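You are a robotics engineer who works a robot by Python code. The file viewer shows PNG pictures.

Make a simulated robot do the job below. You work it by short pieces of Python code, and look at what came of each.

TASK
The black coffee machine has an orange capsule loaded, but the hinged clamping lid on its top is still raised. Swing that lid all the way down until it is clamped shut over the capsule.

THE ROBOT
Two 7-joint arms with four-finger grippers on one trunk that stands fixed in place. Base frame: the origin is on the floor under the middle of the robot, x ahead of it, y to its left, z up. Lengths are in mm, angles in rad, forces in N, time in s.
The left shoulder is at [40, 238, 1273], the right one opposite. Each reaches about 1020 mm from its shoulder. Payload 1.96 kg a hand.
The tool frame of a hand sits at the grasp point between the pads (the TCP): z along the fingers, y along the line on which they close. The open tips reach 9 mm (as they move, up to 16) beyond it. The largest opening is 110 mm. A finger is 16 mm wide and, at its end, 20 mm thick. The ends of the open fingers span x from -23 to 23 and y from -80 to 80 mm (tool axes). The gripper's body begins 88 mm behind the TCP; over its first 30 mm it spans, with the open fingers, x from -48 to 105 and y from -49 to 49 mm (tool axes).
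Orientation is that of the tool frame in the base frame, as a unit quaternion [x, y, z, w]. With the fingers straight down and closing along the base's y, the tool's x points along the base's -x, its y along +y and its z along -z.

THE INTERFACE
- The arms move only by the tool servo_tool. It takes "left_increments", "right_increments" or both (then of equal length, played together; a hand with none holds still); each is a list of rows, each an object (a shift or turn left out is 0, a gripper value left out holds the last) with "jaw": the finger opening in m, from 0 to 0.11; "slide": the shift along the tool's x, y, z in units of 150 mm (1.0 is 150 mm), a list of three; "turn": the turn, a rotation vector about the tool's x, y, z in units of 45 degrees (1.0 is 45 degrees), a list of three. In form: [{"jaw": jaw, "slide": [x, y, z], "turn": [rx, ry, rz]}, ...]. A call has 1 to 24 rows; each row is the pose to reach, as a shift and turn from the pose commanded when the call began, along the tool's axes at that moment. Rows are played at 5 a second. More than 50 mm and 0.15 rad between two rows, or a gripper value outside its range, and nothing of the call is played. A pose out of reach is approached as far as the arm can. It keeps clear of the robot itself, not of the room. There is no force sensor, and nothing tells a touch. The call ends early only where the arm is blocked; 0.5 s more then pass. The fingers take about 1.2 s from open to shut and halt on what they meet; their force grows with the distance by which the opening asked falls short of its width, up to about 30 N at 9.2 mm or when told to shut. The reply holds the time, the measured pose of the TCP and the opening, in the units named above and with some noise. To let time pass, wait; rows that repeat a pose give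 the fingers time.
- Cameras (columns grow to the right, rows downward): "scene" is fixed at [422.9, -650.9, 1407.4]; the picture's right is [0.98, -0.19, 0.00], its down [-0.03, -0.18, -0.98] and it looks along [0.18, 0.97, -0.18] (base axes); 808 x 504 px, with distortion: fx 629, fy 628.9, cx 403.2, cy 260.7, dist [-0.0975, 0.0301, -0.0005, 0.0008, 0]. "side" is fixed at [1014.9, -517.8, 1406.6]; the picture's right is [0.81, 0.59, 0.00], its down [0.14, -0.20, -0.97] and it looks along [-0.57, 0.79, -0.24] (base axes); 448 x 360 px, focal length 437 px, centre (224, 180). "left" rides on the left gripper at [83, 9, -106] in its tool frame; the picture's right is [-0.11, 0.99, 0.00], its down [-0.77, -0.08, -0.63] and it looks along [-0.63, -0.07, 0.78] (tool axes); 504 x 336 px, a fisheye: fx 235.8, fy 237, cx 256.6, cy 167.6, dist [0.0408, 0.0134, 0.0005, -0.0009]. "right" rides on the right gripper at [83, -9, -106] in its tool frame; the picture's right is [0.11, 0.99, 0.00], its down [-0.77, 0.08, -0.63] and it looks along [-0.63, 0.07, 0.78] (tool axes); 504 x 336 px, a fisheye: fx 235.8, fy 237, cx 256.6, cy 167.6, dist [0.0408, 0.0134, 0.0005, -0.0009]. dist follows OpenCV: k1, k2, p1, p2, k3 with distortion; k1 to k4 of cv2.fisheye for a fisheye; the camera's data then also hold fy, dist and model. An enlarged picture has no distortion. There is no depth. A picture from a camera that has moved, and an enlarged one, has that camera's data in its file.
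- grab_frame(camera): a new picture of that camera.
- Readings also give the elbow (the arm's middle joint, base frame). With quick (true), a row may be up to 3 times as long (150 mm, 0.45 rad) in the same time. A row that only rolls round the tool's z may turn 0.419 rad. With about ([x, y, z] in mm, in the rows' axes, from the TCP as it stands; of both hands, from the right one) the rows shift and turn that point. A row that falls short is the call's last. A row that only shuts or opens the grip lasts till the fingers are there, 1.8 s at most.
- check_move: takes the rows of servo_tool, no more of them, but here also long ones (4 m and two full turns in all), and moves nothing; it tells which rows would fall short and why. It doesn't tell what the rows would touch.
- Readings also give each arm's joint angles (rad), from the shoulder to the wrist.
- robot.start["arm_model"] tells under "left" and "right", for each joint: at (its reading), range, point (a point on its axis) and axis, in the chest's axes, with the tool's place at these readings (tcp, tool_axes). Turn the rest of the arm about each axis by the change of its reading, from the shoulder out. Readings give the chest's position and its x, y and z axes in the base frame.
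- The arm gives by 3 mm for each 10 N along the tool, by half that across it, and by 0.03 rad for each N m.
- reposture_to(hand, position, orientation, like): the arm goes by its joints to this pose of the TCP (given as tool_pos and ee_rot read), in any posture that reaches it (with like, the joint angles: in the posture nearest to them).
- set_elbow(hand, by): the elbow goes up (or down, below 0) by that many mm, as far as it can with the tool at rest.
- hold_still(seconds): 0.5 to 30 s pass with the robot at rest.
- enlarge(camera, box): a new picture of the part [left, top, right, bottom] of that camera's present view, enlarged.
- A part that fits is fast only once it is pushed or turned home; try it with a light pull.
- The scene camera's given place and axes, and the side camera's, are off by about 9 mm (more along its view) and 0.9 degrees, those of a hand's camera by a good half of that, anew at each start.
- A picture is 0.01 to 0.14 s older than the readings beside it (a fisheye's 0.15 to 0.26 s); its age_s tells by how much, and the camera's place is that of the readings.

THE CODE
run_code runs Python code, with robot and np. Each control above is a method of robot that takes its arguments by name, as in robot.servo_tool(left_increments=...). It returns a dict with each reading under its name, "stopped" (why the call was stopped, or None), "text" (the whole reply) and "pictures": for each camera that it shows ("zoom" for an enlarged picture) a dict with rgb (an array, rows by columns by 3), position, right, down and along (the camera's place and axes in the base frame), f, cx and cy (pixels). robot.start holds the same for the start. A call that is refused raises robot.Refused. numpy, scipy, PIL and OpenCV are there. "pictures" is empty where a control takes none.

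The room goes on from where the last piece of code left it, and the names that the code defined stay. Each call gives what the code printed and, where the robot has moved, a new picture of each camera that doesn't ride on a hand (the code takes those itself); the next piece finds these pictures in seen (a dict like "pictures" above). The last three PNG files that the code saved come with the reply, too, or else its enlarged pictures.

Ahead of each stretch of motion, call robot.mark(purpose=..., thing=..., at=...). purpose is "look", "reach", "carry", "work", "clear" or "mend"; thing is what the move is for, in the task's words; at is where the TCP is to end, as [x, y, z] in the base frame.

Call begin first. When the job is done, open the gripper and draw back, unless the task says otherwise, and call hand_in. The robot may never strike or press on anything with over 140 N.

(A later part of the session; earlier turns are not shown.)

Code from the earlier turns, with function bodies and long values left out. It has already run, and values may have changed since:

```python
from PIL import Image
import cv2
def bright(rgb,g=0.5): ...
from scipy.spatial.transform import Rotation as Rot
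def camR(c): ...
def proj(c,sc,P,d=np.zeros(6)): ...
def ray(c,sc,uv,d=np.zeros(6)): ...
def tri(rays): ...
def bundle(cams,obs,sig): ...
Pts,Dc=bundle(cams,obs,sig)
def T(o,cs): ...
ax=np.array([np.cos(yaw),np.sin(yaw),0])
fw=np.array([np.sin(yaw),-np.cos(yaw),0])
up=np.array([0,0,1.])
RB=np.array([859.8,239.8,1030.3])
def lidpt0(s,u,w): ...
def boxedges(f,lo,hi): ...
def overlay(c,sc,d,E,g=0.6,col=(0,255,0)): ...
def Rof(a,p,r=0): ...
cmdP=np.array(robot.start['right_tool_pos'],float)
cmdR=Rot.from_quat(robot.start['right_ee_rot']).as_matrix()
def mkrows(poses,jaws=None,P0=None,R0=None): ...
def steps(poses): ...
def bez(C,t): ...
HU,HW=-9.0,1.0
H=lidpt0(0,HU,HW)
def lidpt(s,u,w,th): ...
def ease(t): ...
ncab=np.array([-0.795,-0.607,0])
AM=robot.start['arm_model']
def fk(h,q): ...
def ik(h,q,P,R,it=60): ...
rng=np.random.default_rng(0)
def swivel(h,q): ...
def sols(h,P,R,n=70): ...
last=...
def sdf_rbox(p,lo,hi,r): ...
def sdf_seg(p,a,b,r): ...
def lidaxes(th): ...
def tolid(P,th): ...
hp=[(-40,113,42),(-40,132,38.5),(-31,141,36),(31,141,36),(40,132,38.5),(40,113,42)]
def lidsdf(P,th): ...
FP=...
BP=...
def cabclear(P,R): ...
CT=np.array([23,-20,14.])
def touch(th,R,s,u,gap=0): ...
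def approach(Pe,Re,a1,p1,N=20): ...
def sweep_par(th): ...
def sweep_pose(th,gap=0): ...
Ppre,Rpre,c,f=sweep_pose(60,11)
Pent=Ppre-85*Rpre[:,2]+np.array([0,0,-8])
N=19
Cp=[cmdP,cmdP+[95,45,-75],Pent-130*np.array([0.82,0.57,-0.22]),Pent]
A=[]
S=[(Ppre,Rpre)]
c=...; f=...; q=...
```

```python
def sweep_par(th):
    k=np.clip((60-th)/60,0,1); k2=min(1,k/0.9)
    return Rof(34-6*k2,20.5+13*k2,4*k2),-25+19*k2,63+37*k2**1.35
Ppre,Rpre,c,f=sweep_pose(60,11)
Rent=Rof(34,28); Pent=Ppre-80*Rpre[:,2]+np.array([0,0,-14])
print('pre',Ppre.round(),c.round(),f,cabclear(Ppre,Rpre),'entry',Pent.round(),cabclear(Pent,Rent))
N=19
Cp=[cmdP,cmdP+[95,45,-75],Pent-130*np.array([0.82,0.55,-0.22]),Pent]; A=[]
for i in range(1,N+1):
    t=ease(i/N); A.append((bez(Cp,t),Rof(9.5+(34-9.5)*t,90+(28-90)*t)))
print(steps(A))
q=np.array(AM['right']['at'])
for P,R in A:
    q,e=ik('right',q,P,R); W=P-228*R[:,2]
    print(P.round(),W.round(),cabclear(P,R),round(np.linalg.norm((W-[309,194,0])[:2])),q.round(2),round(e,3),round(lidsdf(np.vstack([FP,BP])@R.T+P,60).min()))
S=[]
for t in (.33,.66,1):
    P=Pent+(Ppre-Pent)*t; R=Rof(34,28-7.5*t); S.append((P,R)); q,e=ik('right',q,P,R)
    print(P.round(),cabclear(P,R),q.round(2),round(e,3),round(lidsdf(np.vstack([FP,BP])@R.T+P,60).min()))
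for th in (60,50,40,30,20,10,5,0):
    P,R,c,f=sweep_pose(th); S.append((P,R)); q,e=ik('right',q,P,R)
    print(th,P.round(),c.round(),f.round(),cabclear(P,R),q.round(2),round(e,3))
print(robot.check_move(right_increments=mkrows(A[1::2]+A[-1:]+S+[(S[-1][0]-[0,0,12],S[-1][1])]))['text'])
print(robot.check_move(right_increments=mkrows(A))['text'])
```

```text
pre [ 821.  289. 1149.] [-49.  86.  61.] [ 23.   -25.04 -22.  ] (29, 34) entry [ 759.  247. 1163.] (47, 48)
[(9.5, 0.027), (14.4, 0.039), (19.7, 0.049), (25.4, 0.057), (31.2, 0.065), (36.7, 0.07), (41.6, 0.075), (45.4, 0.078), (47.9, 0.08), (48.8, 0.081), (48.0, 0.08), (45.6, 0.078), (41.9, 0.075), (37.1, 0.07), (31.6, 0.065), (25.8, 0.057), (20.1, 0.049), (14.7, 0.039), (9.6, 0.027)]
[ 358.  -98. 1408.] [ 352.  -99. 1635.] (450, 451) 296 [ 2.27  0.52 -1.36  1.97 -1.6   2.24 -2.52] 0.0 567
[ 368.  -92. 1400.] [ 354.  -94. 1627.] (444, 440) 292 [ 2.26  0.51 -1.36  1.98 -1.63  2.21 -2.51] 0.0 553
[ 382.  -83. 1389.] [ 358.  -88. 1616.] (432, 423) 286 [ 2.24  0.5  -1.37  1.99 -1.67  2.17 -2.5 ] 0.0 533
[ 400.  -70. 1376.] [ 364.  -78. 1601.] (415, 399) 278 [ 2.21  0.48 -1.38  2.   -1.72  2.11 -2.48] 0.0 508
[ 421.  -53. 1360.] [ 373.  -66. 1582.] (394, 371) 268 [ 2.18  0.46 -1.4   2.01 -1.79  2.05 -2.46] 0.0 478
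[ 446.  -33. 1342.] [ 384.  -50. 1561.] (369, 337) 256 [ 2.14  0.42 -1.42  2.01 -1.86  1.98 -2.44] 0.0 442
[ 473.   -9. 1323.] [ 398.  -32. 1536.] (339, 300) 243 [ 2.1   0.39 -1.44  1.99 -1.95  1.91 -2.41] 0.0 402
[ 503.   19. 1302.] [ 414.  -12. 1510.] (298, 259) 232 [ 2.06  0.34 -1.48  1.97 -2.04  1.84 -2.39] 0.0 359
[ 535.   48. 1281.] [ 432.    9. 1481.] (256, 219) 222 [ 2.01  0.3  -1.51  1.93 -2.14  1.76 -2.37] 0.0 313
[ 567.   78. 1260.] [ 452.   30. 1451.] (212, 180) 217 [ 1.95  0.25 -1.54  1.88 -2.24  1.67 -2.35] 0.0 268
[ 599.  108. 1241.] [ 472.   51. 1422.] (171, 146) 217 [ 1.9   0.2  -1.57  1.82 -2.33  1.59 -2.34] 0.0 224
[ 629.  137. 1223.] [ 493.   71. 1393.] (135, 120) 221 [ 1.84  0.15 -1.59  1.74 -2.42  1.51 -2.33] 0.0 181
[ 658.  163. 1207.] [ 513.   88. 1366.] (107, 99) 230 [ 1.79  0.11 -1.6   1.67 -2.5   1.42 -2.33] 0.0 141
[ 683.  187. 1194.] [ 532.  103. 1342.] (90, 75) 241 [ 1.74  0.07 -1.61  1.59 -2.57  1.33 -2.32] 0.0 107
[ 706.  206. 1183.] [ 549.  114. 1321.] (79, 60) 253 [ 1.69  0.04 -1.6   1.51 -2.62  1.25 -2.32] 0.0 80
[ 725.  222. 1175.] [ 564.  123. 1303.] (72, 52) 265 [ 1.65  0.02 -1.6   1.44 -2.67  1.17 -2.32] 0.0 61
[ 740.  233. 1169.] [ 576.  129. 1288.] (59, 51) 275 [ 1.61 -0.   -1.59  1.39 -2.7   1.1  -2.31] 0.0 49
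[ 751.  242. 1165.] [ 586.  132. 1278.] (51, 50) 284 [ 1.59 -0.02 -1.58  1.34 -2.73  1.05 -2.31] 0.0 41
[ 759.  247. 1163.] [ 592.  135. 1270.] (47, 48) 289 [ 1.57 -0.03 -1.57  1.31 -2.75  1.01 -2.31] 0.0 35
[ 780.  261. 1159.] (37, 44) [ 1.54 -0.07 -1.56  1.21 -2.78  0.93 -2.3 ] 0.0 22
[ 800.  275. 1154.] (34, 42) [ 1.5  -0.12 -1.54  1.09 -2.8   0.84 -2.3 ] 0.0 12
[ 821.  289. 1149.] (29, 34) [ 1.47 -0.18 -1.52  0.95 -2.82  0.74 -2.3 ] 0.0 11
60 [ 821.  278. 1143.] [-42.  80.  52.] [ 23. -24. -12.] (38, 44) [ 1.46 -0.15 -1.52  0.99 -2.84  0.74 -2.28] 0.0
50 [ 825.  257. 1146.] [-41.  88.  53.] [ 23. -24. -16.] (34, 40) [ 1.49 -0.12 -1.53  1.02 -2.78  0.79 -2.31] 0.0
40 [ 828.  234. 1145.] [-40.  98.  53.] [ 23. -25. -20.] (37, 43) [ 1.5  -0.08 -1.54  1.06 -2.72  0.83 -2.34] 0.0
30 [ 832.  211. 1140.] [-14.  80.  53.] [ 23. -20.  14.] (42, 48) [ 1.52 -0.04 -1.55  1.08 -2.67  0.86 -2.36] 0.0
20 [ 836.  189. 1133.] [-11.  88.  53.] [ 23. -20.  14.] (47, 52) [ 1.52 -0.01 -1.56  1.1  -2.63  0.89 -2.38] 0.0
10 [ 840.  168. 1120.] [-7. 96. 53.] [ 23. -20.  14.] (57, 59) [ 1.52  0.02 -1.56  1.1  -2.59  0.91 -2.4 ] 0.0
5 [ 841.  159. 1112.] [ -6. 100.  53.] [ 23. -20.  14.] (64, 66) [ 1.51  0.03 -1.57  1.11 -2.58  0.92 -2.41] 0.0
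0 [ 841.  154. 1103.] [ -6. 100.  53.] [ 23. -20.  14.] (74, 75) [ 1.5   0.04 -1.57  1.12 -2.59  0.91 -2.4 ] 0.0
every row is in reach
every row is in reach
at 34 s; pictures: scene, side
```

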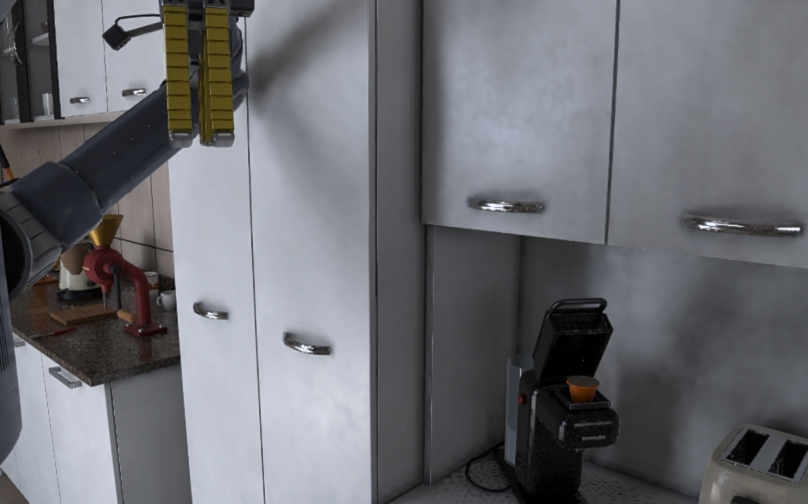

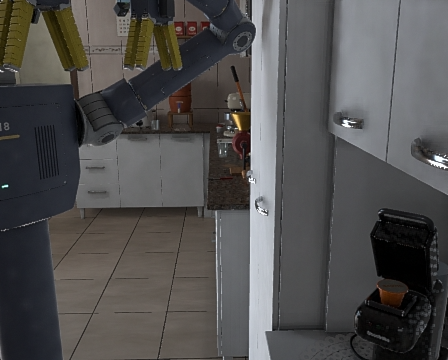

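```python
def go(poses,jaws=None):
    global cmdP,cmdR,last
    last=robot.servo_tool(right_increments=mkrows(poses,jaws))
    cmdP,cmdR=poses[-1][0].copy(),poses[-1][1].copy()
    Pm=np.array(last['right_tool_pos']); Rm=Rot.from_quat(last['right_ee_rot']).as_matrix()
    print('stopped',last['stopped'],'cmd',cmdP.round(1),'meas',Pm,'err',(Pm-cmdP).round(1),'rot',Rot.from_matrix(Rm@cmdR.T).as_rotvec().round(3),'gap',last['right_finger_gap'],last['right_joint angles'],last['right_elbow'])
    return last
robot.mark(purpose='reach',thing='clamping lid of the coffee machine',at=Pent.round().tolist())
r=go(A,[max(0,0.11*(1-(i+1)/10)) for i in range(len(A))])
print(r['text'])
h1=robot.grab_frame(camera='right')['pictures']['right']
Image.fromarray(cv2.resize(bright(h1['rgb'],0.7),None,fx=2.5,fy=2.5,interpolation=cv2.INTER_CUBIC)).save('h1.png')
```

```text
stopped None cmd [ 759.2  247.1 1163.3] meas [ 759.1  247.8 1163.7] err [-0.1  0.7  0.4] rot [-0.002  0.003 -0.   ] gap 0.1 [1.573, -0.031, -1.58, 1.307, -2.742, 1.005, -2.304] [481.9, -189.9, 1274.3]
clock: 38.9
left_tool_pos: [308.6, 194.4, 1413.5]
left_ee_rot: [-0.084, 0.996, -0.001, 0.0]
left_finger_gap: 109.9
left_joint angles: [2.276, 0.738, -1.262, 2.096, -1.606, 2.429, -2.302]
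left_elbow: [299.4, 512.1, 1505.9]
right_tool_pos: [759.1, 247.8, 1163.7]
right_ee_rot: [-0.251, 0.821, 0.15, 0.491]
right_finger_gap: 0.1
right_joint angles: [1.573, -0.031, -1.58, 1.307, -2.742, 1.005, -2.304]
right_elbow: [481.9, -189.9, 1274.3]
right joints allow a turn about the tool's z of: [5.411, -2.094]
chest position: [0.2, 0.2, 1273.3]
chest axes: [[1.0, 0.0, 0.0001], [0.0, 1.0, -0.0001], [-0.0001, 0.0001, 1.0]]
at 39 s; pictures: scene, side, h1.png
```

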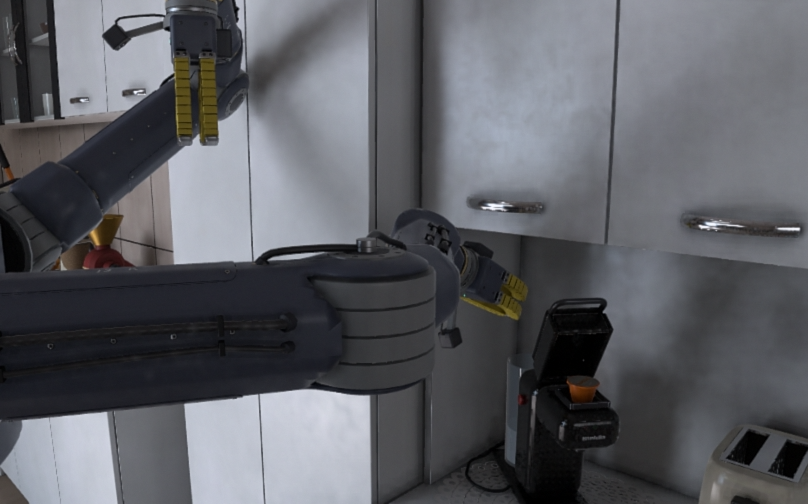

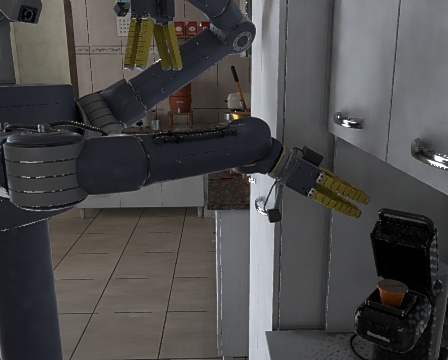

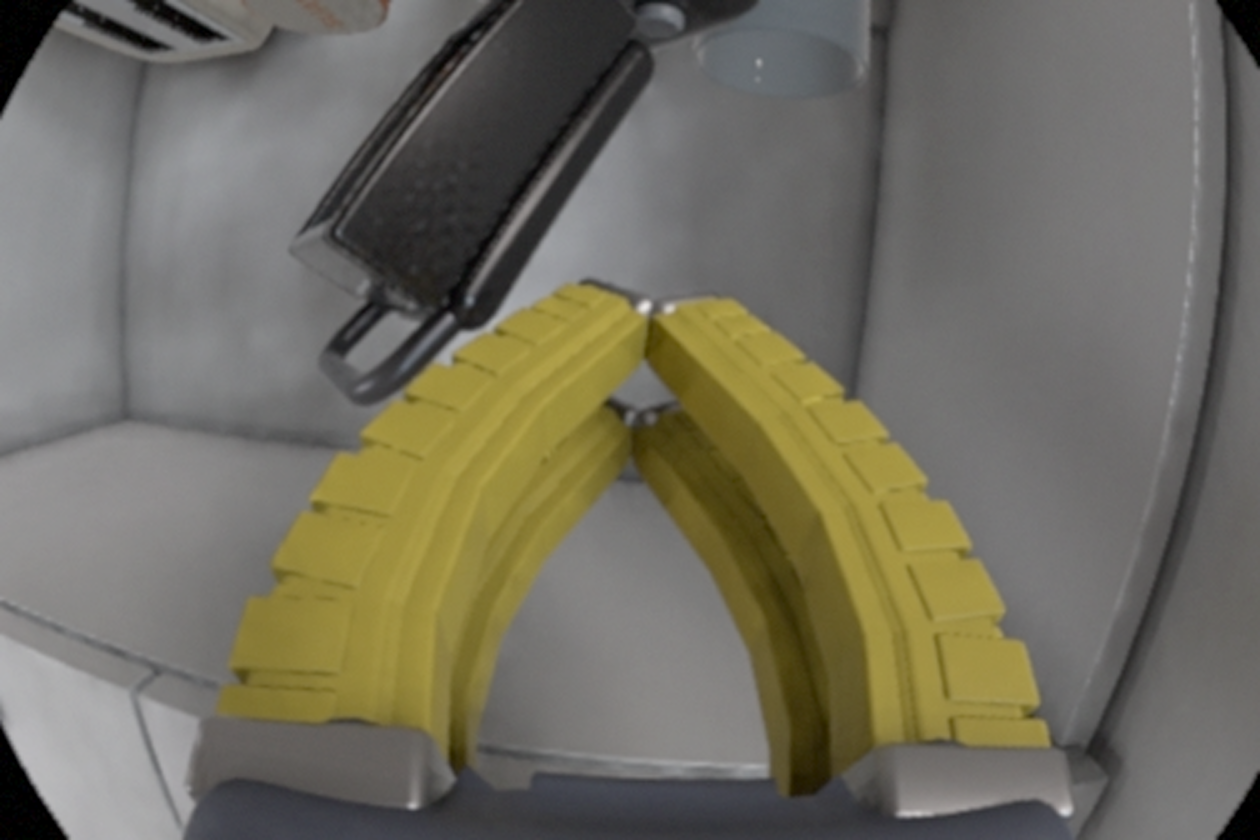

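```python
def fray(c,uv):
    K=np.array([[c['f'],0,c['cx']],[0,c['fy'],c['cy']],[0,0,1]])
    n=cv2.fisheye.undistortPoints(np.array(uv,float).reshape(-1,1,2),K,c['dist']).reshape(-1,2)
    return np.c_[n,np.ones(len(n))]@camR(c)
Pm=np.array(last['right_tool_pos']); Rm=Rot.from_quat(last['right_ee_rot']).as_matrix()
co=Rm.T@(h1['position']-Pm); print(co)
for nm,px in (('front outer',[(582,282),(556,291),(497,326),(455,357),(408,392),(361,438),(310,498),(272,567),(230,667),(218,715),(190,790)]),('rear outer',[(720,296),(740,303),(802,357),(842,392),(888,435),(926,483),(972,547),(1003,610),(1040,705),(1050,745)]),('inner',[(648,300),(625,320),(540,400),(480,490),(445,590),(432,730)])):
    V=fray(h1,np.array(px)/2.5)@Rm
    print(nm,[(co+v*(23-co[0])/v[0])[1:].round(0).tolist() for v in V])
zh=robot.enlarge(camera='right',box=[100,0,320,190])['pictures']['zoom']
print({a:b for a,b in zh.items() if a!='rgb'})
zs2=robot.enlarge(camera='scene',box=[440,220,640,420])['pictures']['zoom']
zd2=robot.enlarge(camera='side',box=[270,120,448,300])['pictures']['zoom']
E=boxedges(lidpt0,(-46,0,0),(46,116,33.5))+boxedges(lidpt0,(-39,10,52.9),(39,109,53))+[(lidpt0(*a),lidpt0(*b)) for a,b in zip(hp,hp[1:])]
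Image.fromarray(np.hstack([overlay(zh,2,np.zeros(6),[],0.6),overlay(zh,2,np.zeros(6),E,0.6)])).save('h2.png')
G=[(Rm@np.array(a)+Pm,Rm@np.array(b)+Pm) for a,b in boxedges(lambda *p:p,(-23,-20,13.9),(23,20,14))+boxedges(lambda *p:p,(-48,-49,-118),(48,49,-88))]
Image.fromarray(overlay(zs2,2,Dc['s'],G,0.6)).save('h3.png'); Image.fromarray(overlay(zd2,3,Dc['d'],G,0.6)).save('h4.png')
```

```text
[  82.92778889  -10.19528264 -105.78798628]
front outer [[-18.0, 15.0], [-23.0, 10.0], [-33.0, -7.0], [-38.0, -19.0], [-43.0, -30.0], [-47.0, -42.0], [-50.0, -55.0], [-51.0, -67.0], [-50.0, -82.0], [-49.0, -88.0], [-49.0, -96.0]]
rear outer [[14.0, 15.0], [18.0, 13.0], [29.0, -8.0], [34.0, -19.0], [40.0, -30.0], [43.0, -42.0], [47.0, -56.0], [47.0, -67.0], [47.0, -82.0], [46.0, -88.0]]
inner [[-3.0, 10.0], [-7.0, -0.0], [-21.0, -29.0], [-26.0, -50.0], [-28.0, -67.0], [-25.0, -85.0]]
{'position': array([ 655. ,  165.2, 1140.6]), 'right': array([-0.5951,  0.798 , -0.0947]), 'down': array([-0.2054, -0.0371,  0.978 ]), 'along': array([0.777 , 0.6015, 0.1859]), 'f': 407.4, 'cx': 372.4, 'cy': 428.0, 'age_s': 0.186}
at 43 s; pictures: h3.png, h4.png
```

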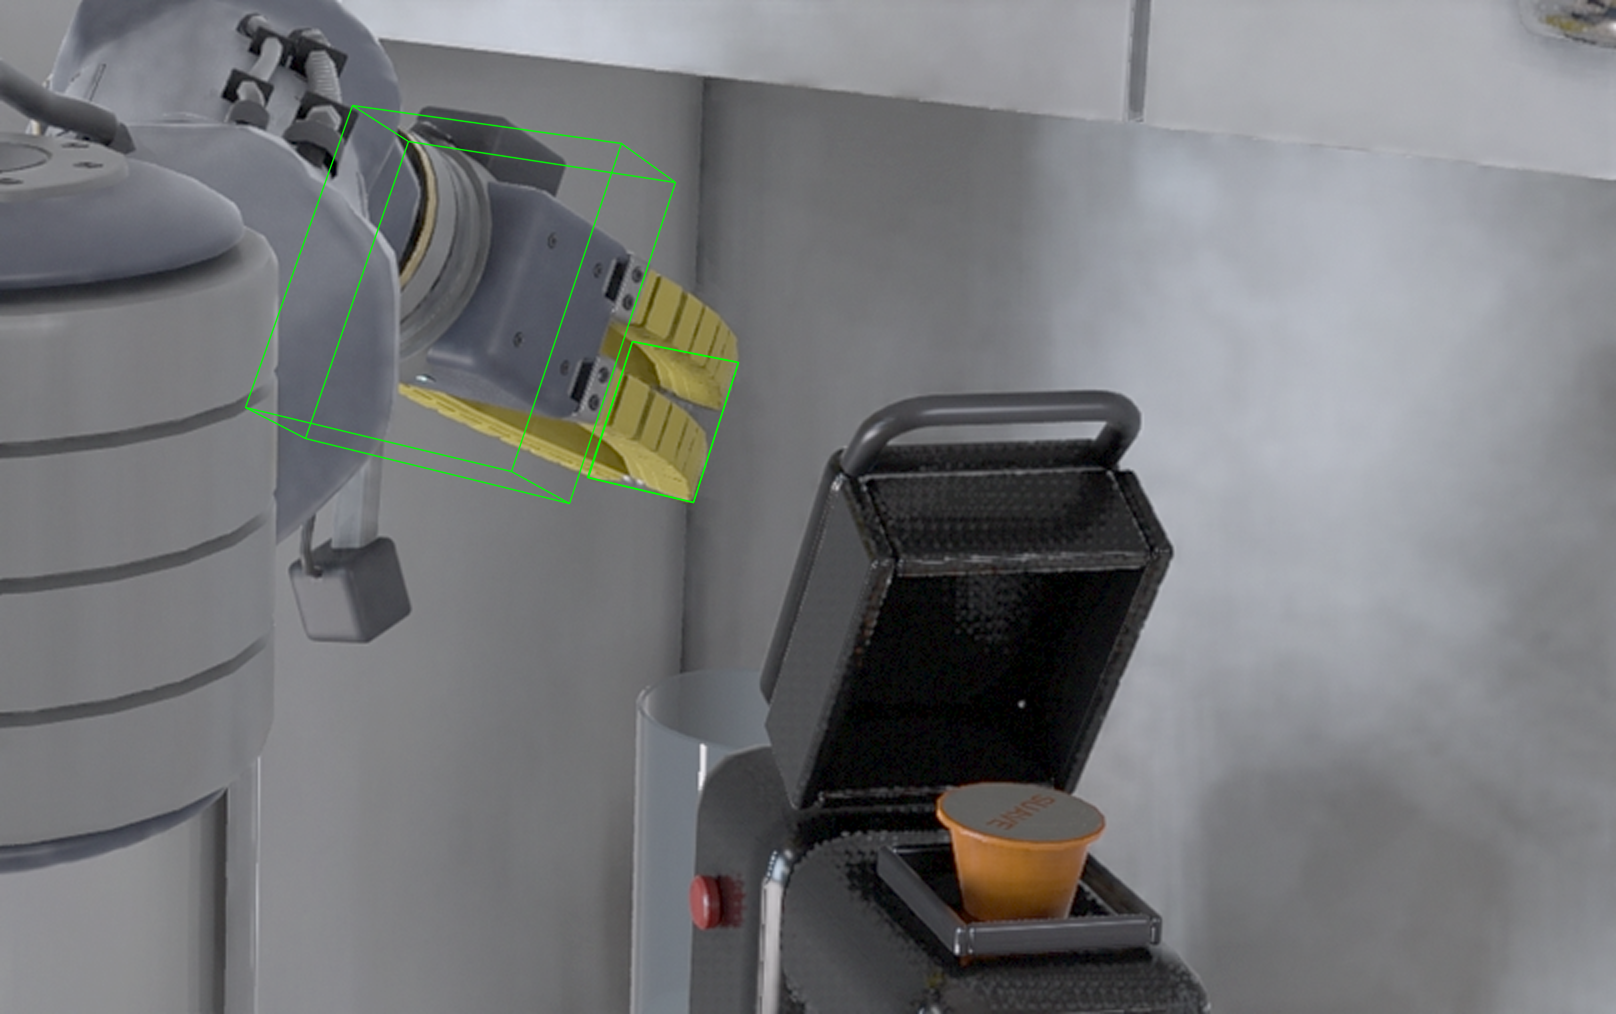

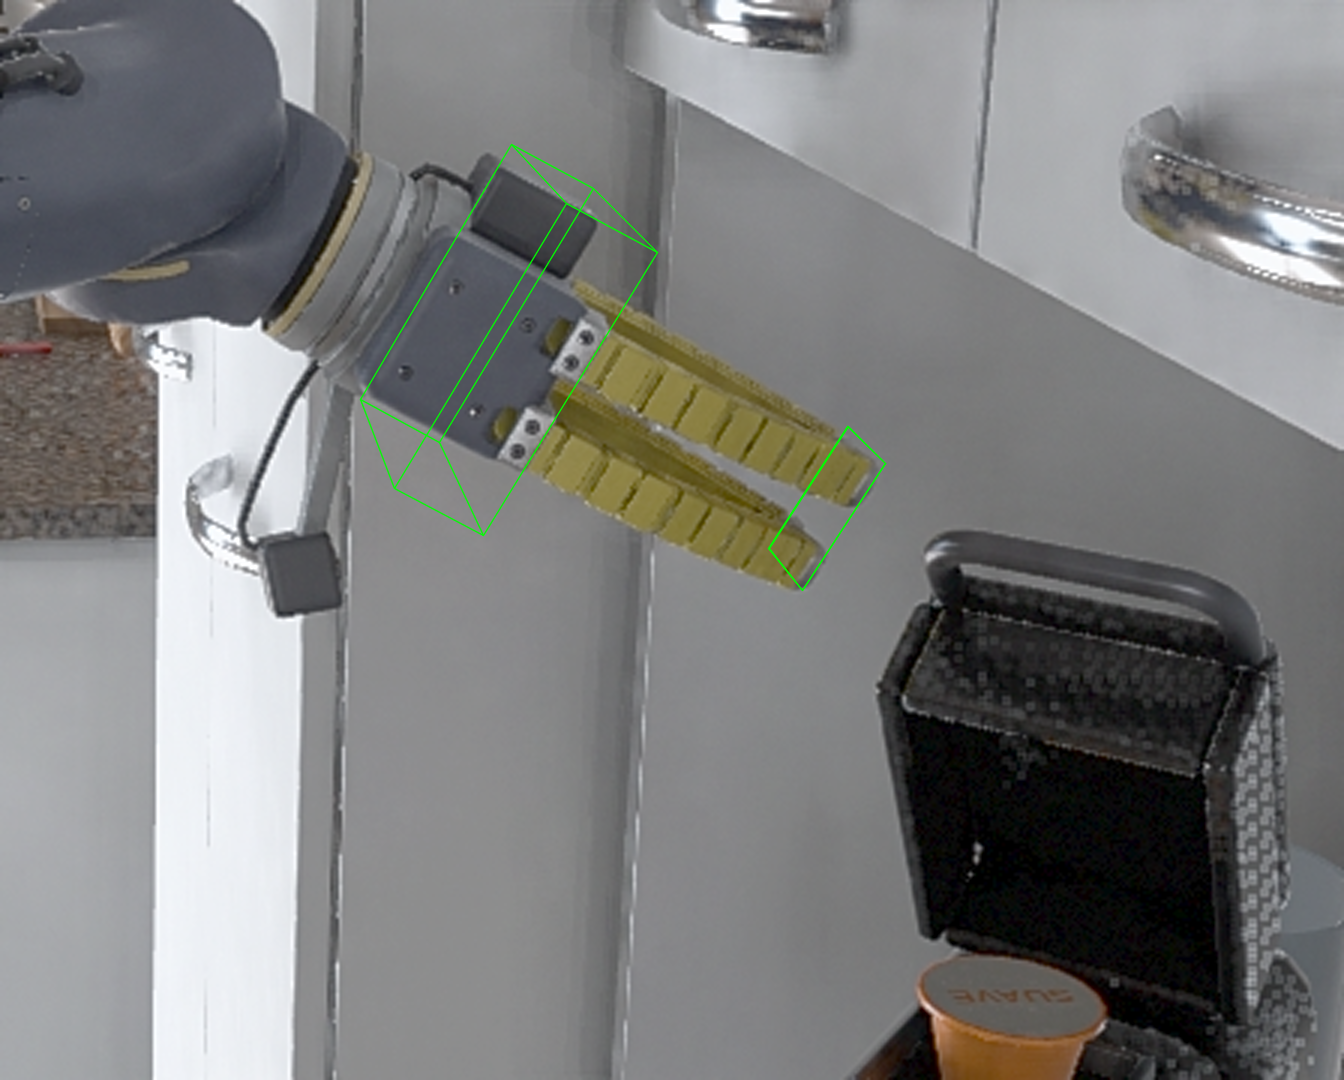

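View /workdir/runs/start0/h2.png

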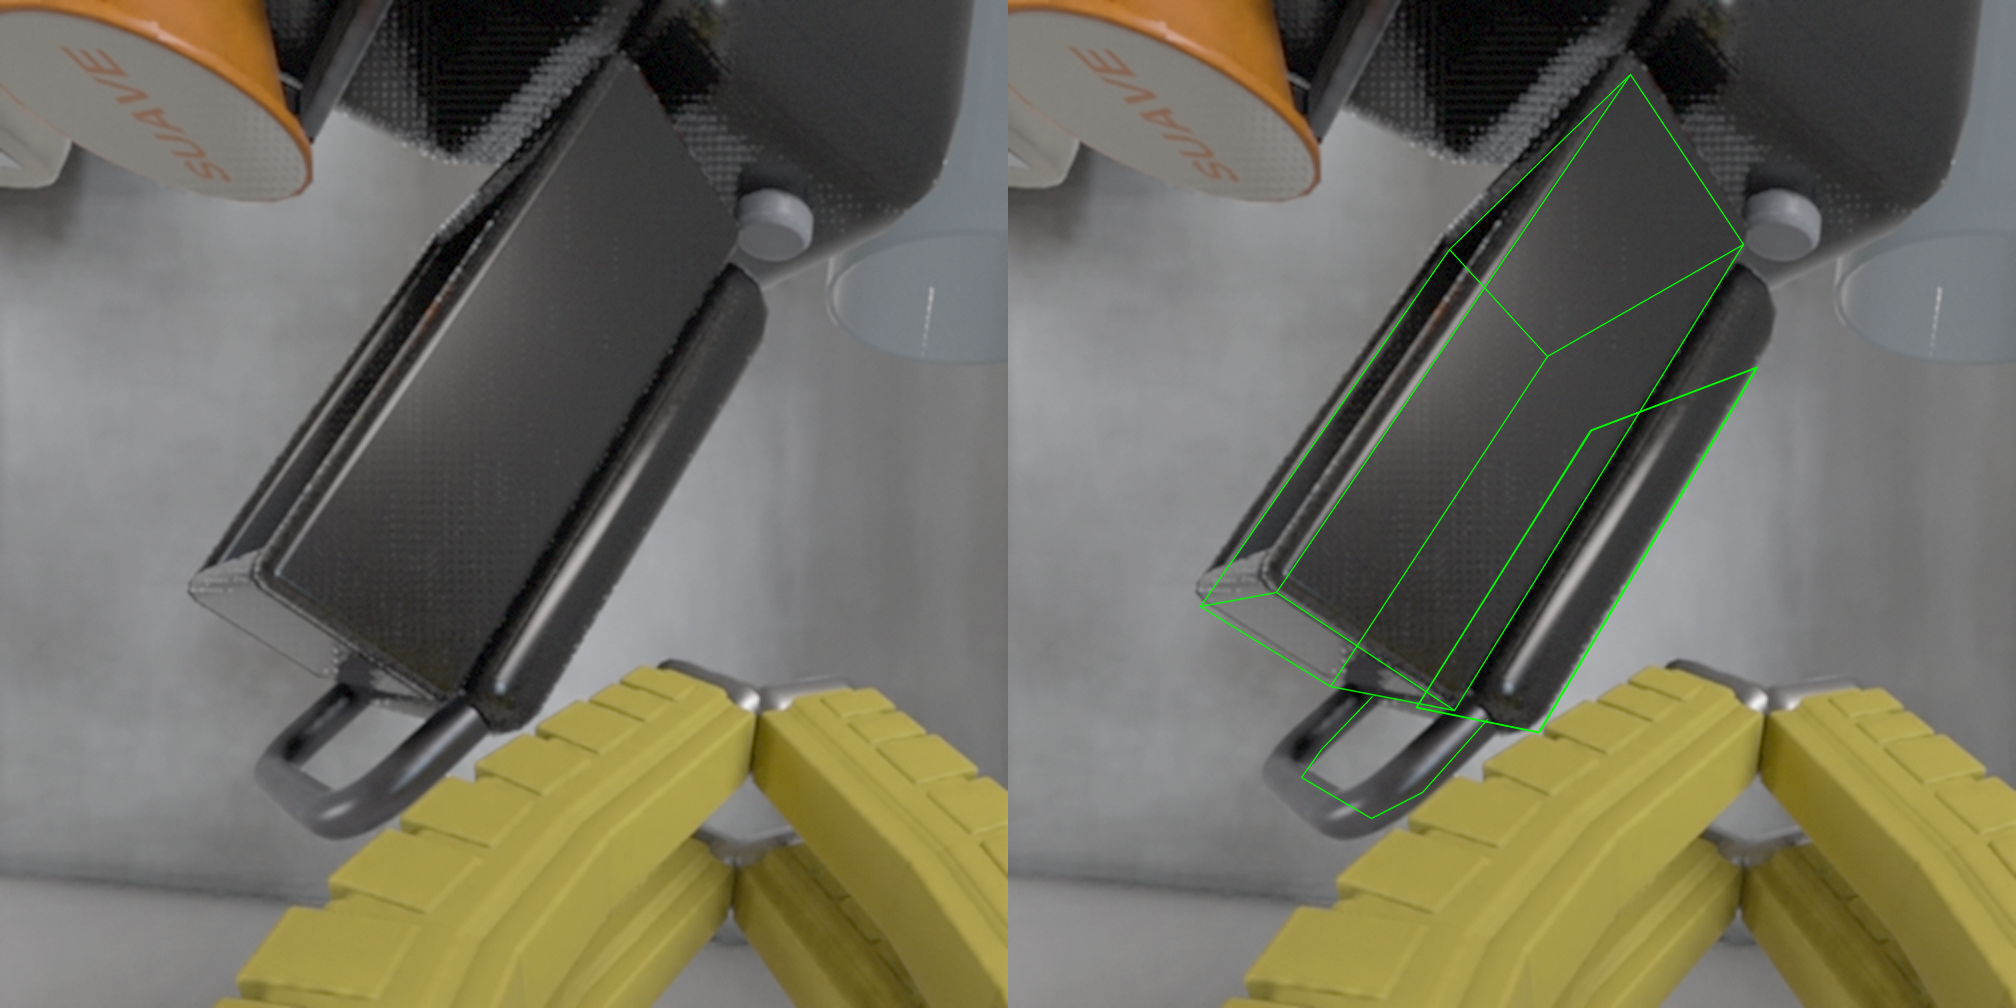

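```python
zz=[15,10,-7,-19,-30,-42,-55,-67,-88]; yo=[16,21,31,36,41.5,45,48.5,49,48]; yi=[15,0,9,15,20,23,26,27,25]
FP=np.array([(x,sy*(np.interp(-z,-np.array(zz),yo)*f+(1-f)*np.interp(-z,-np.array(zz),yi)),z) for z in np.r_[15:-89:-2.] for x in(23,7,-7,-23) for sy in(-1,1) for f in(1,0.5,0)])
BP=np.array([(x,y,z) for z in np.r_[-88:-140:-6.] for x in(-30,0,30) for y in(-49,-25,0,25,49)]+[(-48,y,z) for z in np.r_[-92:-135:-6.] for y in(-25,0,25)]+[(42*np.cos(a),42*np.sin(a),z) for z in np.r_[-140:-175:-6.] for a in np.linspace(0,6.28,17)]+[(75*np.cos(a),75*np.sin(a),z) for z in np.r_[-180:-290:-10.] for a in np.linspace(0,6.28,17)])
CAM=np.array([(x,y,z) for x in(70,108) for y in(-28,10) for z in(-130,-92)],float)
CT=np.array([23,-16,15.]); H=H+[0,0,-2]
def normal(P,th):
    g=np.array([lidsdf((P+d)[None],th)[0]-lidsdf((P-d)[None],th)[0] for d in np.eye(3)*.3]); return (g/np.linalg.norm(g))@lidaxes(th)
for rho in (0,-20,-35):
  for th,s,u in((60,-25,58),(50,-22,62),(40,-19,70),(30,-15,80),(20,-11,90),(10,-8,98)):
    k2=min(1,(60-th)/54); R=Rof(34-6*k2,20.5+13*k2,rho*(1-k2)+3*k2)
    P,c,f=touch(th,R,s,u); 
    print(rho,th,P.round(),'contact',c.round(),f.round(),'n',normal(R@f+P+0.5*lidaxes(th)[:,2],th).round(2),'tipw',tolid(R@CT+P,th)[2].round(),cabclear(P,R),'cam xmax',(CAM@R.T+P)[:,0].max().round())
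```

```text
0 60 [ 823.  294. 1147.] contact [-44.  95.  51.] [ 23. -42. -31.] n [-0.65  0.    0.76] tipw 83.0 (36, 28) cam xmax 747.0
0 50 [ 826.  269. 1151.] contact [-42. 107.  52.] [ 23. -42. -33.] n [-0.45 -0.    0.89] tipw 77.0 (32, 26) cam xmax 747.0
0 40 [ 829.  238. 1149.] contact [-36. 111.  53.] [ 23. -39. -25.] n [0.   0.28 0.96] tipw 65.0 (35, 34) cam xmax 747.0
0 30 [ 833.  209. 1141.] contact [-25. 109.  53.] [ 23. -33. -11.] n [0.   0.01 1.  ] tipw 56.0 (44, 44) cam xmax 747.0
0 20 [ 837.  183. 1132.] contact [-12.  96.  53.] [ 23. -20.  11.] n [-0. -0.  1.] tipw 53.0 (53, 51) cam xmax 749.0
0 10 [ 840.  163. 1119.] contact [-8. 98. 53.] [ 23. -16.  15.] n [-0. -0.  1.] tipw 53.0 (64, 59) cam xmax 750.0
-20 60 [ 817.  294. 1138.] contact [-43. 102.  51.] [ 23. -42. -33.] n [-0.59  0.    0.8 ] tipw 78.0 (42, 38) cam xmax 757.0
-20 50 [ 821.  269. 1143.] contact [-41. 110.  53.] [ 23. -42. -33.] n [-0.21  0.16  0.96] tipw 71.0 (38, 36) cam xmax 755.0
-20 40 [ 825.  238. 1141.] contact [-33. 111.  53.] [ 23. -38. -23.] n [0.   0.24 0.97] tipw 61.0 (41, 40) cam xmax 753.0
-20 30 [ 830.  210. 1137.] contact [-22. 106.  53.] [ 23. -31.  -7.] n [-0. -0.  1.] tipw 54.0 (48, 46) cam xmax 752.0
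-20 20 [ 835.  185. 1130.] contact [-11.  90.  53.] [ 23. -16.  15.] n [ 0. -0.  1.] tipw 53.0 (56, 53) cam xmax 751.0
-20 10 [ 839.  163. 1119.] contact [-8. 98. 53.] [ 23. -16.  15.] n [-0. -0.  1.] tipw 53.0 (65, 59) cam xmax 750.0
-35 60 [ 813.  290. 1129.] contact [-42. 104.  52.] [ 23. -42. -31.] n [-0.47  0.    0.88] tipw 71.0 (52, 50) cam xmax 768.0
-35 50 [ 817.  266. 1134.] contact [-39. 110.  53.] [ 23. -42. -31.] n [-0.02  0.18  0.98] tipw 65.0 (45, 43) cam xmax 762.0
-35 40 [ 822.  238. 1135.] contact [-32. 109.  53.] [ 23. -37. -21.] n [0.   0.06 1.  ] tipw 57.0 (46, 46) cam xmax 758.0
-35 30 [ 828.  211. 1134.] contact [-15.  86.  53.] [ 23. -20.  11.] n [-0. -0.  1.] tipw 53.0 (49, 48) cam xmax 755.0
-35 20 [ 834.  186. 1129.] contact [-11.  90.  53.] [ 23. -16.  15.] n [ 0. -0.  1.] tipw 53.0 (57, 52) cam xmax 753.0
-35 10 [ 839.  163. 1118.] contact [-8. 98. 53.] [ 23. -16.  15.] n [-0. -0.  1.] tipw 53.0 (66, 59) cam xmax 751.0
at 43 s; pictures: none, as the robot has not moved
```

```python
def sweep_par(th):
    k2=np.clip((60-th)/54,0,1)
    u=np.interp(-th,[-60,-50,-40,-30,-20,-10,-4,0],[50,53,60,73,87,97,100,100])
    return Rof(34-6*k2,21+12.5*k2,-18*(1-k2)+3*k2),-25+19*k2,u
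Ppre,Rpre,c,f=sweep_pose(60,9)
from scipy.spatial.transform import Slerp
sl=Slerp([0,1],Rot.from_matrix([cmdR,Rpre]))
EN=[]
for t in (0.12,0.34,0.6,0.83,1):
    EN.append((bez([cmdP,cmdP*0.45+Ppre*0.55+[-8,14,2],Ppre],t),sl(t).as_matrix()))
q=np.array(last['right_joint angles'])
for P,R in EN:
    q,e=ik('right',q,P,R); print(P.round(),cabclear(P,R),q.round(2),round(e,3),round(lidsdf(np.vstack([FP,BP,CAM])@R.T+P,60).min()))
SW=[]
for th in (61,57.5,53.5,49,44,39,34,29,24,19,14.5,10.5,7,4,2):
    P,R,c,f=sweep_pose(th); SW.append((P,R)); q,e=ik('right',q,P,R)
    print(th,P.round(),c.round(),f.round(),cabclear(P,R),q.round(2),round(e,3))
print(steps(EN+SW))
print(robot.check_move(right_increments=mkrows(EN+SW+[(SW[-1][0]-[0,0,14],SW[-1][1])]))['text'])
```

```text
[ 765.  258. 1160.] (45, 52) [ 1.57 -0.06 -1.59  1.26 -2.76  0.97 -2.32] 0.0 35
[ 777.  275. 1155.] (37, 47) [ 1.56 -0.11 -1.61  1.17 -2.77  0.91 -2.36] 0.0 29
[ 792.  292. 1148.] (35, 35) [ 1.54 -0.16 -1.62  1.06 -2.77  0.83 -2.41] 0.0 21
[ 807.  302. 1142.] (36, 31) [ 1.53 -0.2  -1.64  0.96 -2.77  0.74 -2.46] 0.0 14
[ 819.  308. 1138.] (38, 32) [ 1.52 -0.23 -1.65  0.88 -2.76  0.67 -2.49] 0.0 9
61 [ 818.  300. 1132.] [-43.  94.  52.] [ 23. -42. -33.] (45, 40) [ 1.51 -0.21 -1.65  0.91 -2.78  0.68 -2.48] 0.0
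57.5 [ 819.  292. 1134.] [-44.  98.  51.] [ 23. -43. -35.] (43, 38) [ 1.51 -0.19 -1.65  0.93 -2.77  0.7  -2.48] 0.0
53.5 [ 821.  283. 1136.] [-42. 100.  52.] [ 23. -43. -35.] (41, 36) [ 1.52 -0.18 -1.64  0.95 -2.74  0.72 -2.48] 0.0
49 [ 823.  272. 1137.] [-42. 105.  52.] [ 23. -44. -37.] (40, 34) [ 1.53 -0.16 -1.64  0.97 -2.72  0.74 -2.48] 0.0
44 [ 825.  258. 1138.] [-40. 110.  53.] [ 23. -44. -37.] (40, 34) [ 1.54 -0.13 -1.63  1.   -2.7   0.76 -2.47] 0.0
39 [ 827.  244. 1137.] [-36. 110.  53.] [ 23. -42. -31.] (43, 36) [ 1.54 -0.1  -1.63  1.03 -2.68  0.79 -2.47] 0.0
34 [ 829.  228. 1135.] [-30. 109.  53.] [ 23. -38. -23.] (46, 40) [ 1.54 -0.07 -1.62  1.05 -2.66  0.81 -2.46] 0.0
29 [ 831.  213. 1133.] [-21. 100.  53.] [ 23. -31.  -7.] (50, 43) [ 1.54 -0.05 -1.61  1.08 -2.64  0.83 -2.45] 0.0
24 [ 834.  199. 1132.] [-13.  87.  53.] [ 23. -20.  11.] (53, 47) [ 1.54 -0.02 -1.61  1.09 -2.62  0.85 -2.44] 0.0
19 [ 836.  185. 1129.] [-11.  88.  53.] [ 23. -16.  15.] (56, 52) [ 1.54 -0.   -1.6   1.1  -2.6   0.87 -2.44] 0.0
14.5 [ 838.  174. 1124.] [-9. 92. 53.] [ 23. -16.  15.] (60, 54) [ 1.54  0.01 -1.6   1.11 -2.59  0.88 -2.43] 0.0
10.5 [ 840.  165. 1119.] [-8. 96. 53.] [ 23. -16.  15.] (64, 58) [ 1.53  0.02 -1.59  1.11 -2.58  0.89 -2.42] 0.0
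7 [ 842.  159. 1114.] [-6. 98. 53.] [ 23. -16.  15.] (67, 61) [ 1.53  0.03 -1.59  1.11 -2.57  0.9  -2.41] 0.0
4 [ 842.  154. 1109.] [ -6. 100.  53.] [ 23. -16.  15.] (73, 66) [ 1.52  0.04 -1.59  1.11 -2.57  0.9  -2.41] 0.0
2 [ 842.  152. 1105.] [ -6. 100.  53.] [ 23. -16.  15.] (76, 70) [ 1.51  0.04 -1.59  1.12 -2.58  0.9  -2.4 ] 0.0
[(12.8, 0.04), (21.8, 0.074), (23.3, 0.088), (19.1, 0.077), (13.6, 0.057), (9.8, 0.0), (8.1, 0.022), (9.6, 0.035), (11.3, 0.039), (13.9, 0.044), (14.9, 0.044), (16.3, 0.044), (15.3, 0.044), (14.5, 0.044), (14.1, 0.045), (11.8, 0.04), (10.7, 0.036), (8.5, 0.031), (7.1, 0.009), (4.2, 0.0)]
every row is in reach
at 46 s; pictures: scene, side
```

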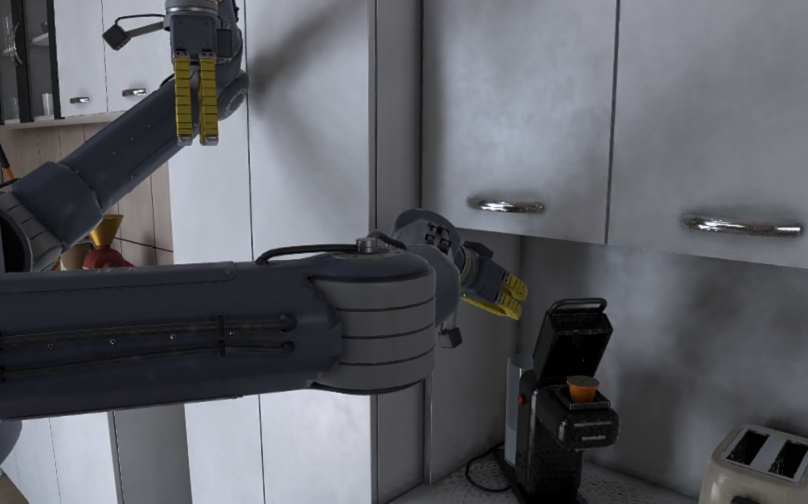

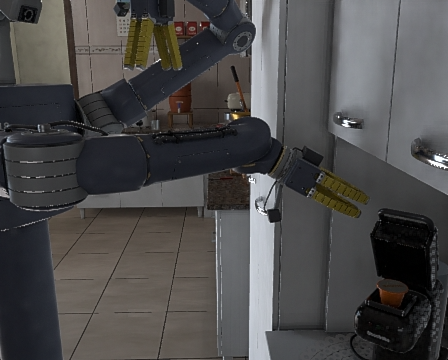

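```python
robot.mark(purpose='reach',thing='clamping lid of the coffee machine',at=Ppre.round().tolist())
r=go(EN)
if r['stopped'] is None and np.linalg.norm(np.array(r['right_tool_pos'])-cmdP)<4:
    robot.mark(purpose='work',thing='clamping lid of the coffee machine',at=SW[-1][0].round().tolist())
    r=go(SW)
def look(tag):
    global zs3,zd3,h3
    h3=robot.grab_frame(camera='right')['pictures']['right']
    zs3=robot.enlarge(camera='scene',box=[510,330,640,460])['pictures']['zoom']
    zd3=robot.enlarge(camera='side',box=[340,240,448,355])['pictures']['zoom']
    Image.fromarray(cv2.resize(bright(h3['rgb'],0.6),None,fx=2,fy=2,interpolation=cv2.INTER_CUBIC)).save(f'{tag}_h.png')
    Image.fromarray(overlay(zs3,2,Dc['s'],[],0.5)).save(f'{tag}_s.png'); Image.fromarray(overlay(zd3,2,Dc['d'],[],0.5)).save(f'{tag}_d.png')
look('a')
```

```text
stopped None cmd [ 818.6  308.  1137.7] meas [ 818.5  308.2 1137. ] err [-0.1  0.2 -0.7] rot [ 0.004 -0.003 -0.006] gap 0.1 [1.536, -0.236, -1.695, 0.883, -2.752, 0.66, -2.438] [462.2, -103.3, 1254.5]
stopped None cmd [ 841.9  151.9 1104.9] meas [ 841.5  151.6 1103.7] err [-0.4 -0.3 -1.2] rot [ 0.004 -0.002  0.   ] gap 0.1 [1.55, 0.038, -1.663, 1.115, -2.536, 0.853, -2.34] [482.7, -223.0, 1263.4]
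at 51 s; pictures: scene, side, a_h.png, a_s.png, a_d.png
```

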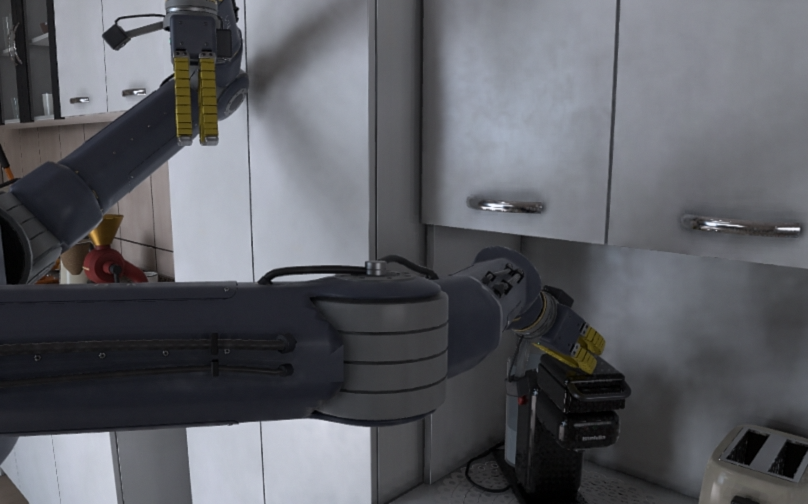

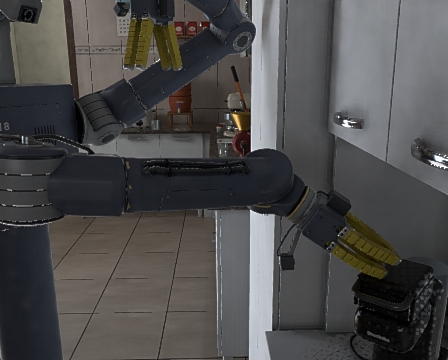

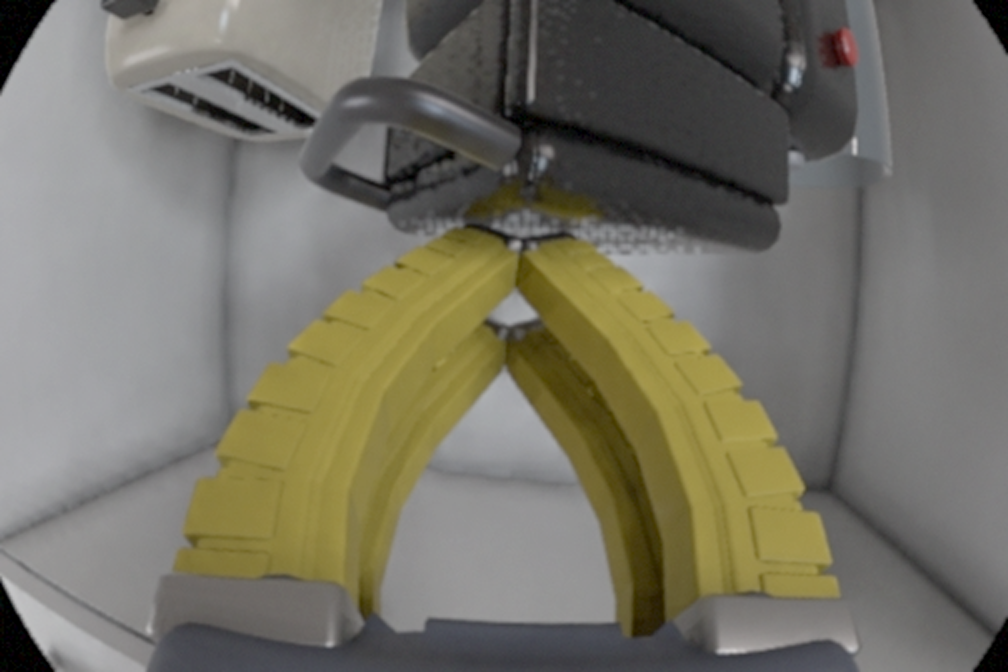

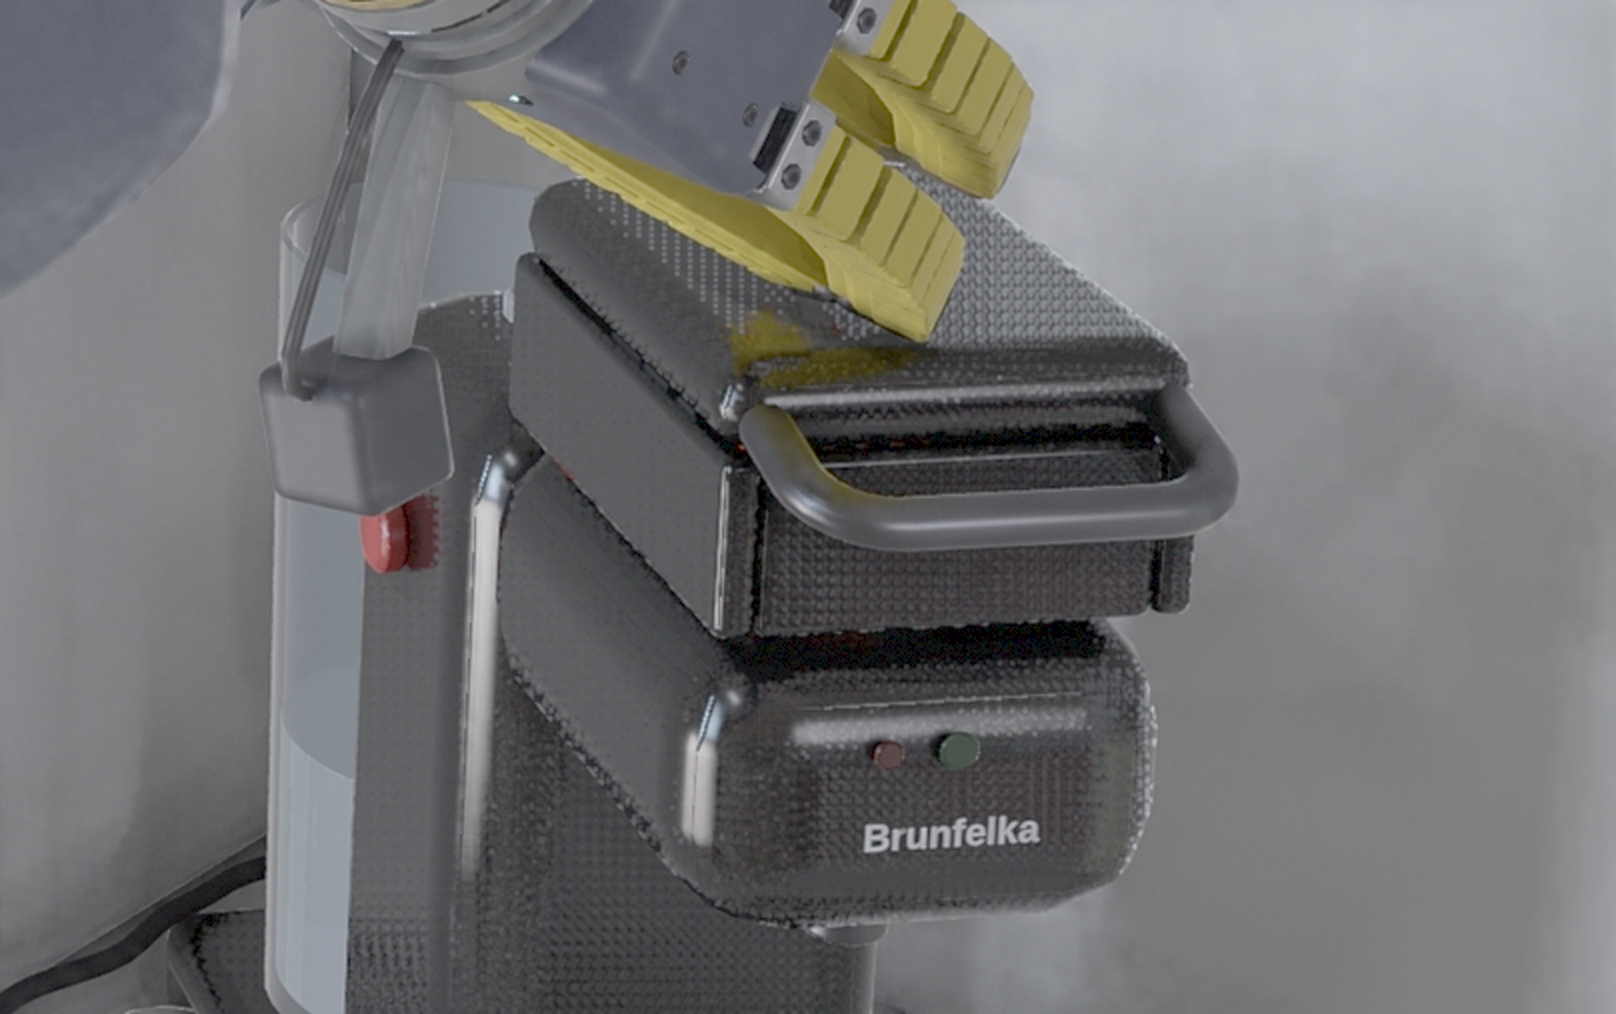

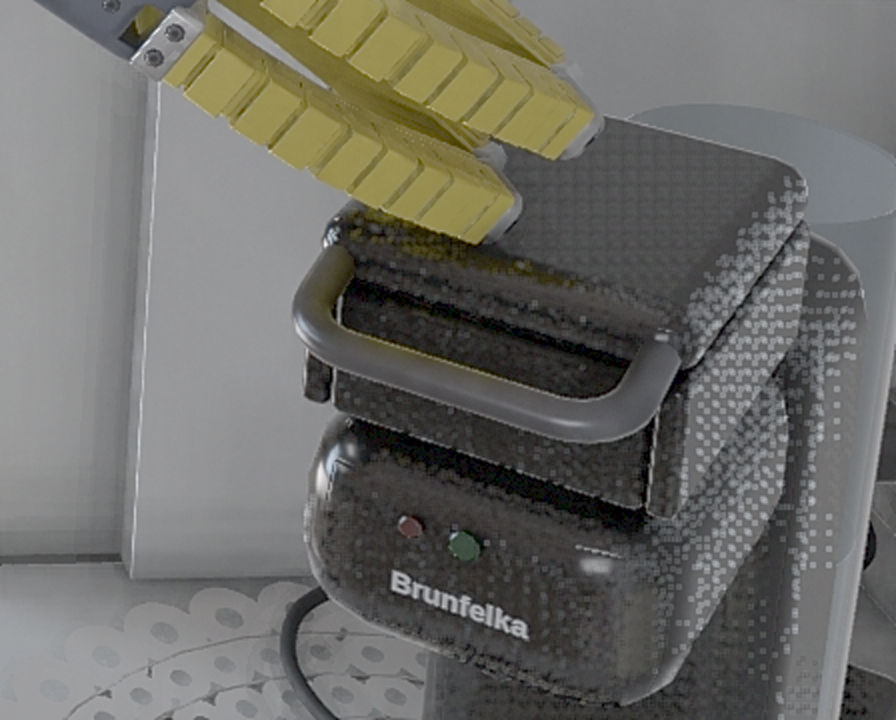

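```python
cs={'s':(zs3,2),'d':(zd3,2)}
for n,o in {'FA':{'s':(716,637),'d':(305,398)},'FB':{'s':(1189,610),'d':(672,518)},'FAt':{'s':(722,460),'d':(308,290)},'green':{'s':(958,751),'d':(465,545)},'red':{'s':(888,755),'d':(410,526)}}.items(): print(n,T(o,cs))
def onplane(c,sc,uv,d,s):
    p,v=ray(c,sc,uv,d); t=((RB+s*ax-p)@ax)/(v@ax); return (p+t*v).round(1)
for n,uv in {'RA':(511,410),'RAt':(517,257),'FA':(716,637),'FAt':(722,460)}.items(): print(n,onplane(zs3,2,uv,Dc['s'],-46))
zl3=robot.enlarge(camera='left',box=[215,175,295,255])['pictures']['zoom']
def model(th): return boxedges(lambda s,u,w:lidpt(s,u,w,th)+[0,0,2],(-46,0,0),(46,116,33.5))
Image.fromarray(np.hstack([overlay(zl3,2,Dc['l'],[],0.55),overlay(zl3,2,Dc['l'],model(0),0.55)])).save('m_l.png')
Image.fromarray(overlay(zs3,2,Dc['s'],model(0),0.5)).save('m_s.png')
```

```text
FA (array([ 807.7,  133.6, 1023.4]), [np.float64(0.3), np.float64(0.3)])
FB (array([ 901.3,  127.5, 1024.5]), [np.float64(0.4), np.float64(0.4)])
FAt (array([ 806.8,  131.8, 1057.5]), [np.float64(2.2), np.float64(2.2)])
green (array([ 854. ,  125.4, 1000.5]), [np.float64(0.2), np.float64(0.2)])
red (array([ 839.9,  125.7, 1000.7]), [np.float64(0.1), np.float64(0.1)])
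RA [ 814.1  247.4 1023.8]
RAt [ 814.2  247.6 1057.8]
FA [ 808.   134.4 1023.3]
FAt [ 808.1  135.8 1058.1]
at 55 s; pictures: m_s.png
```

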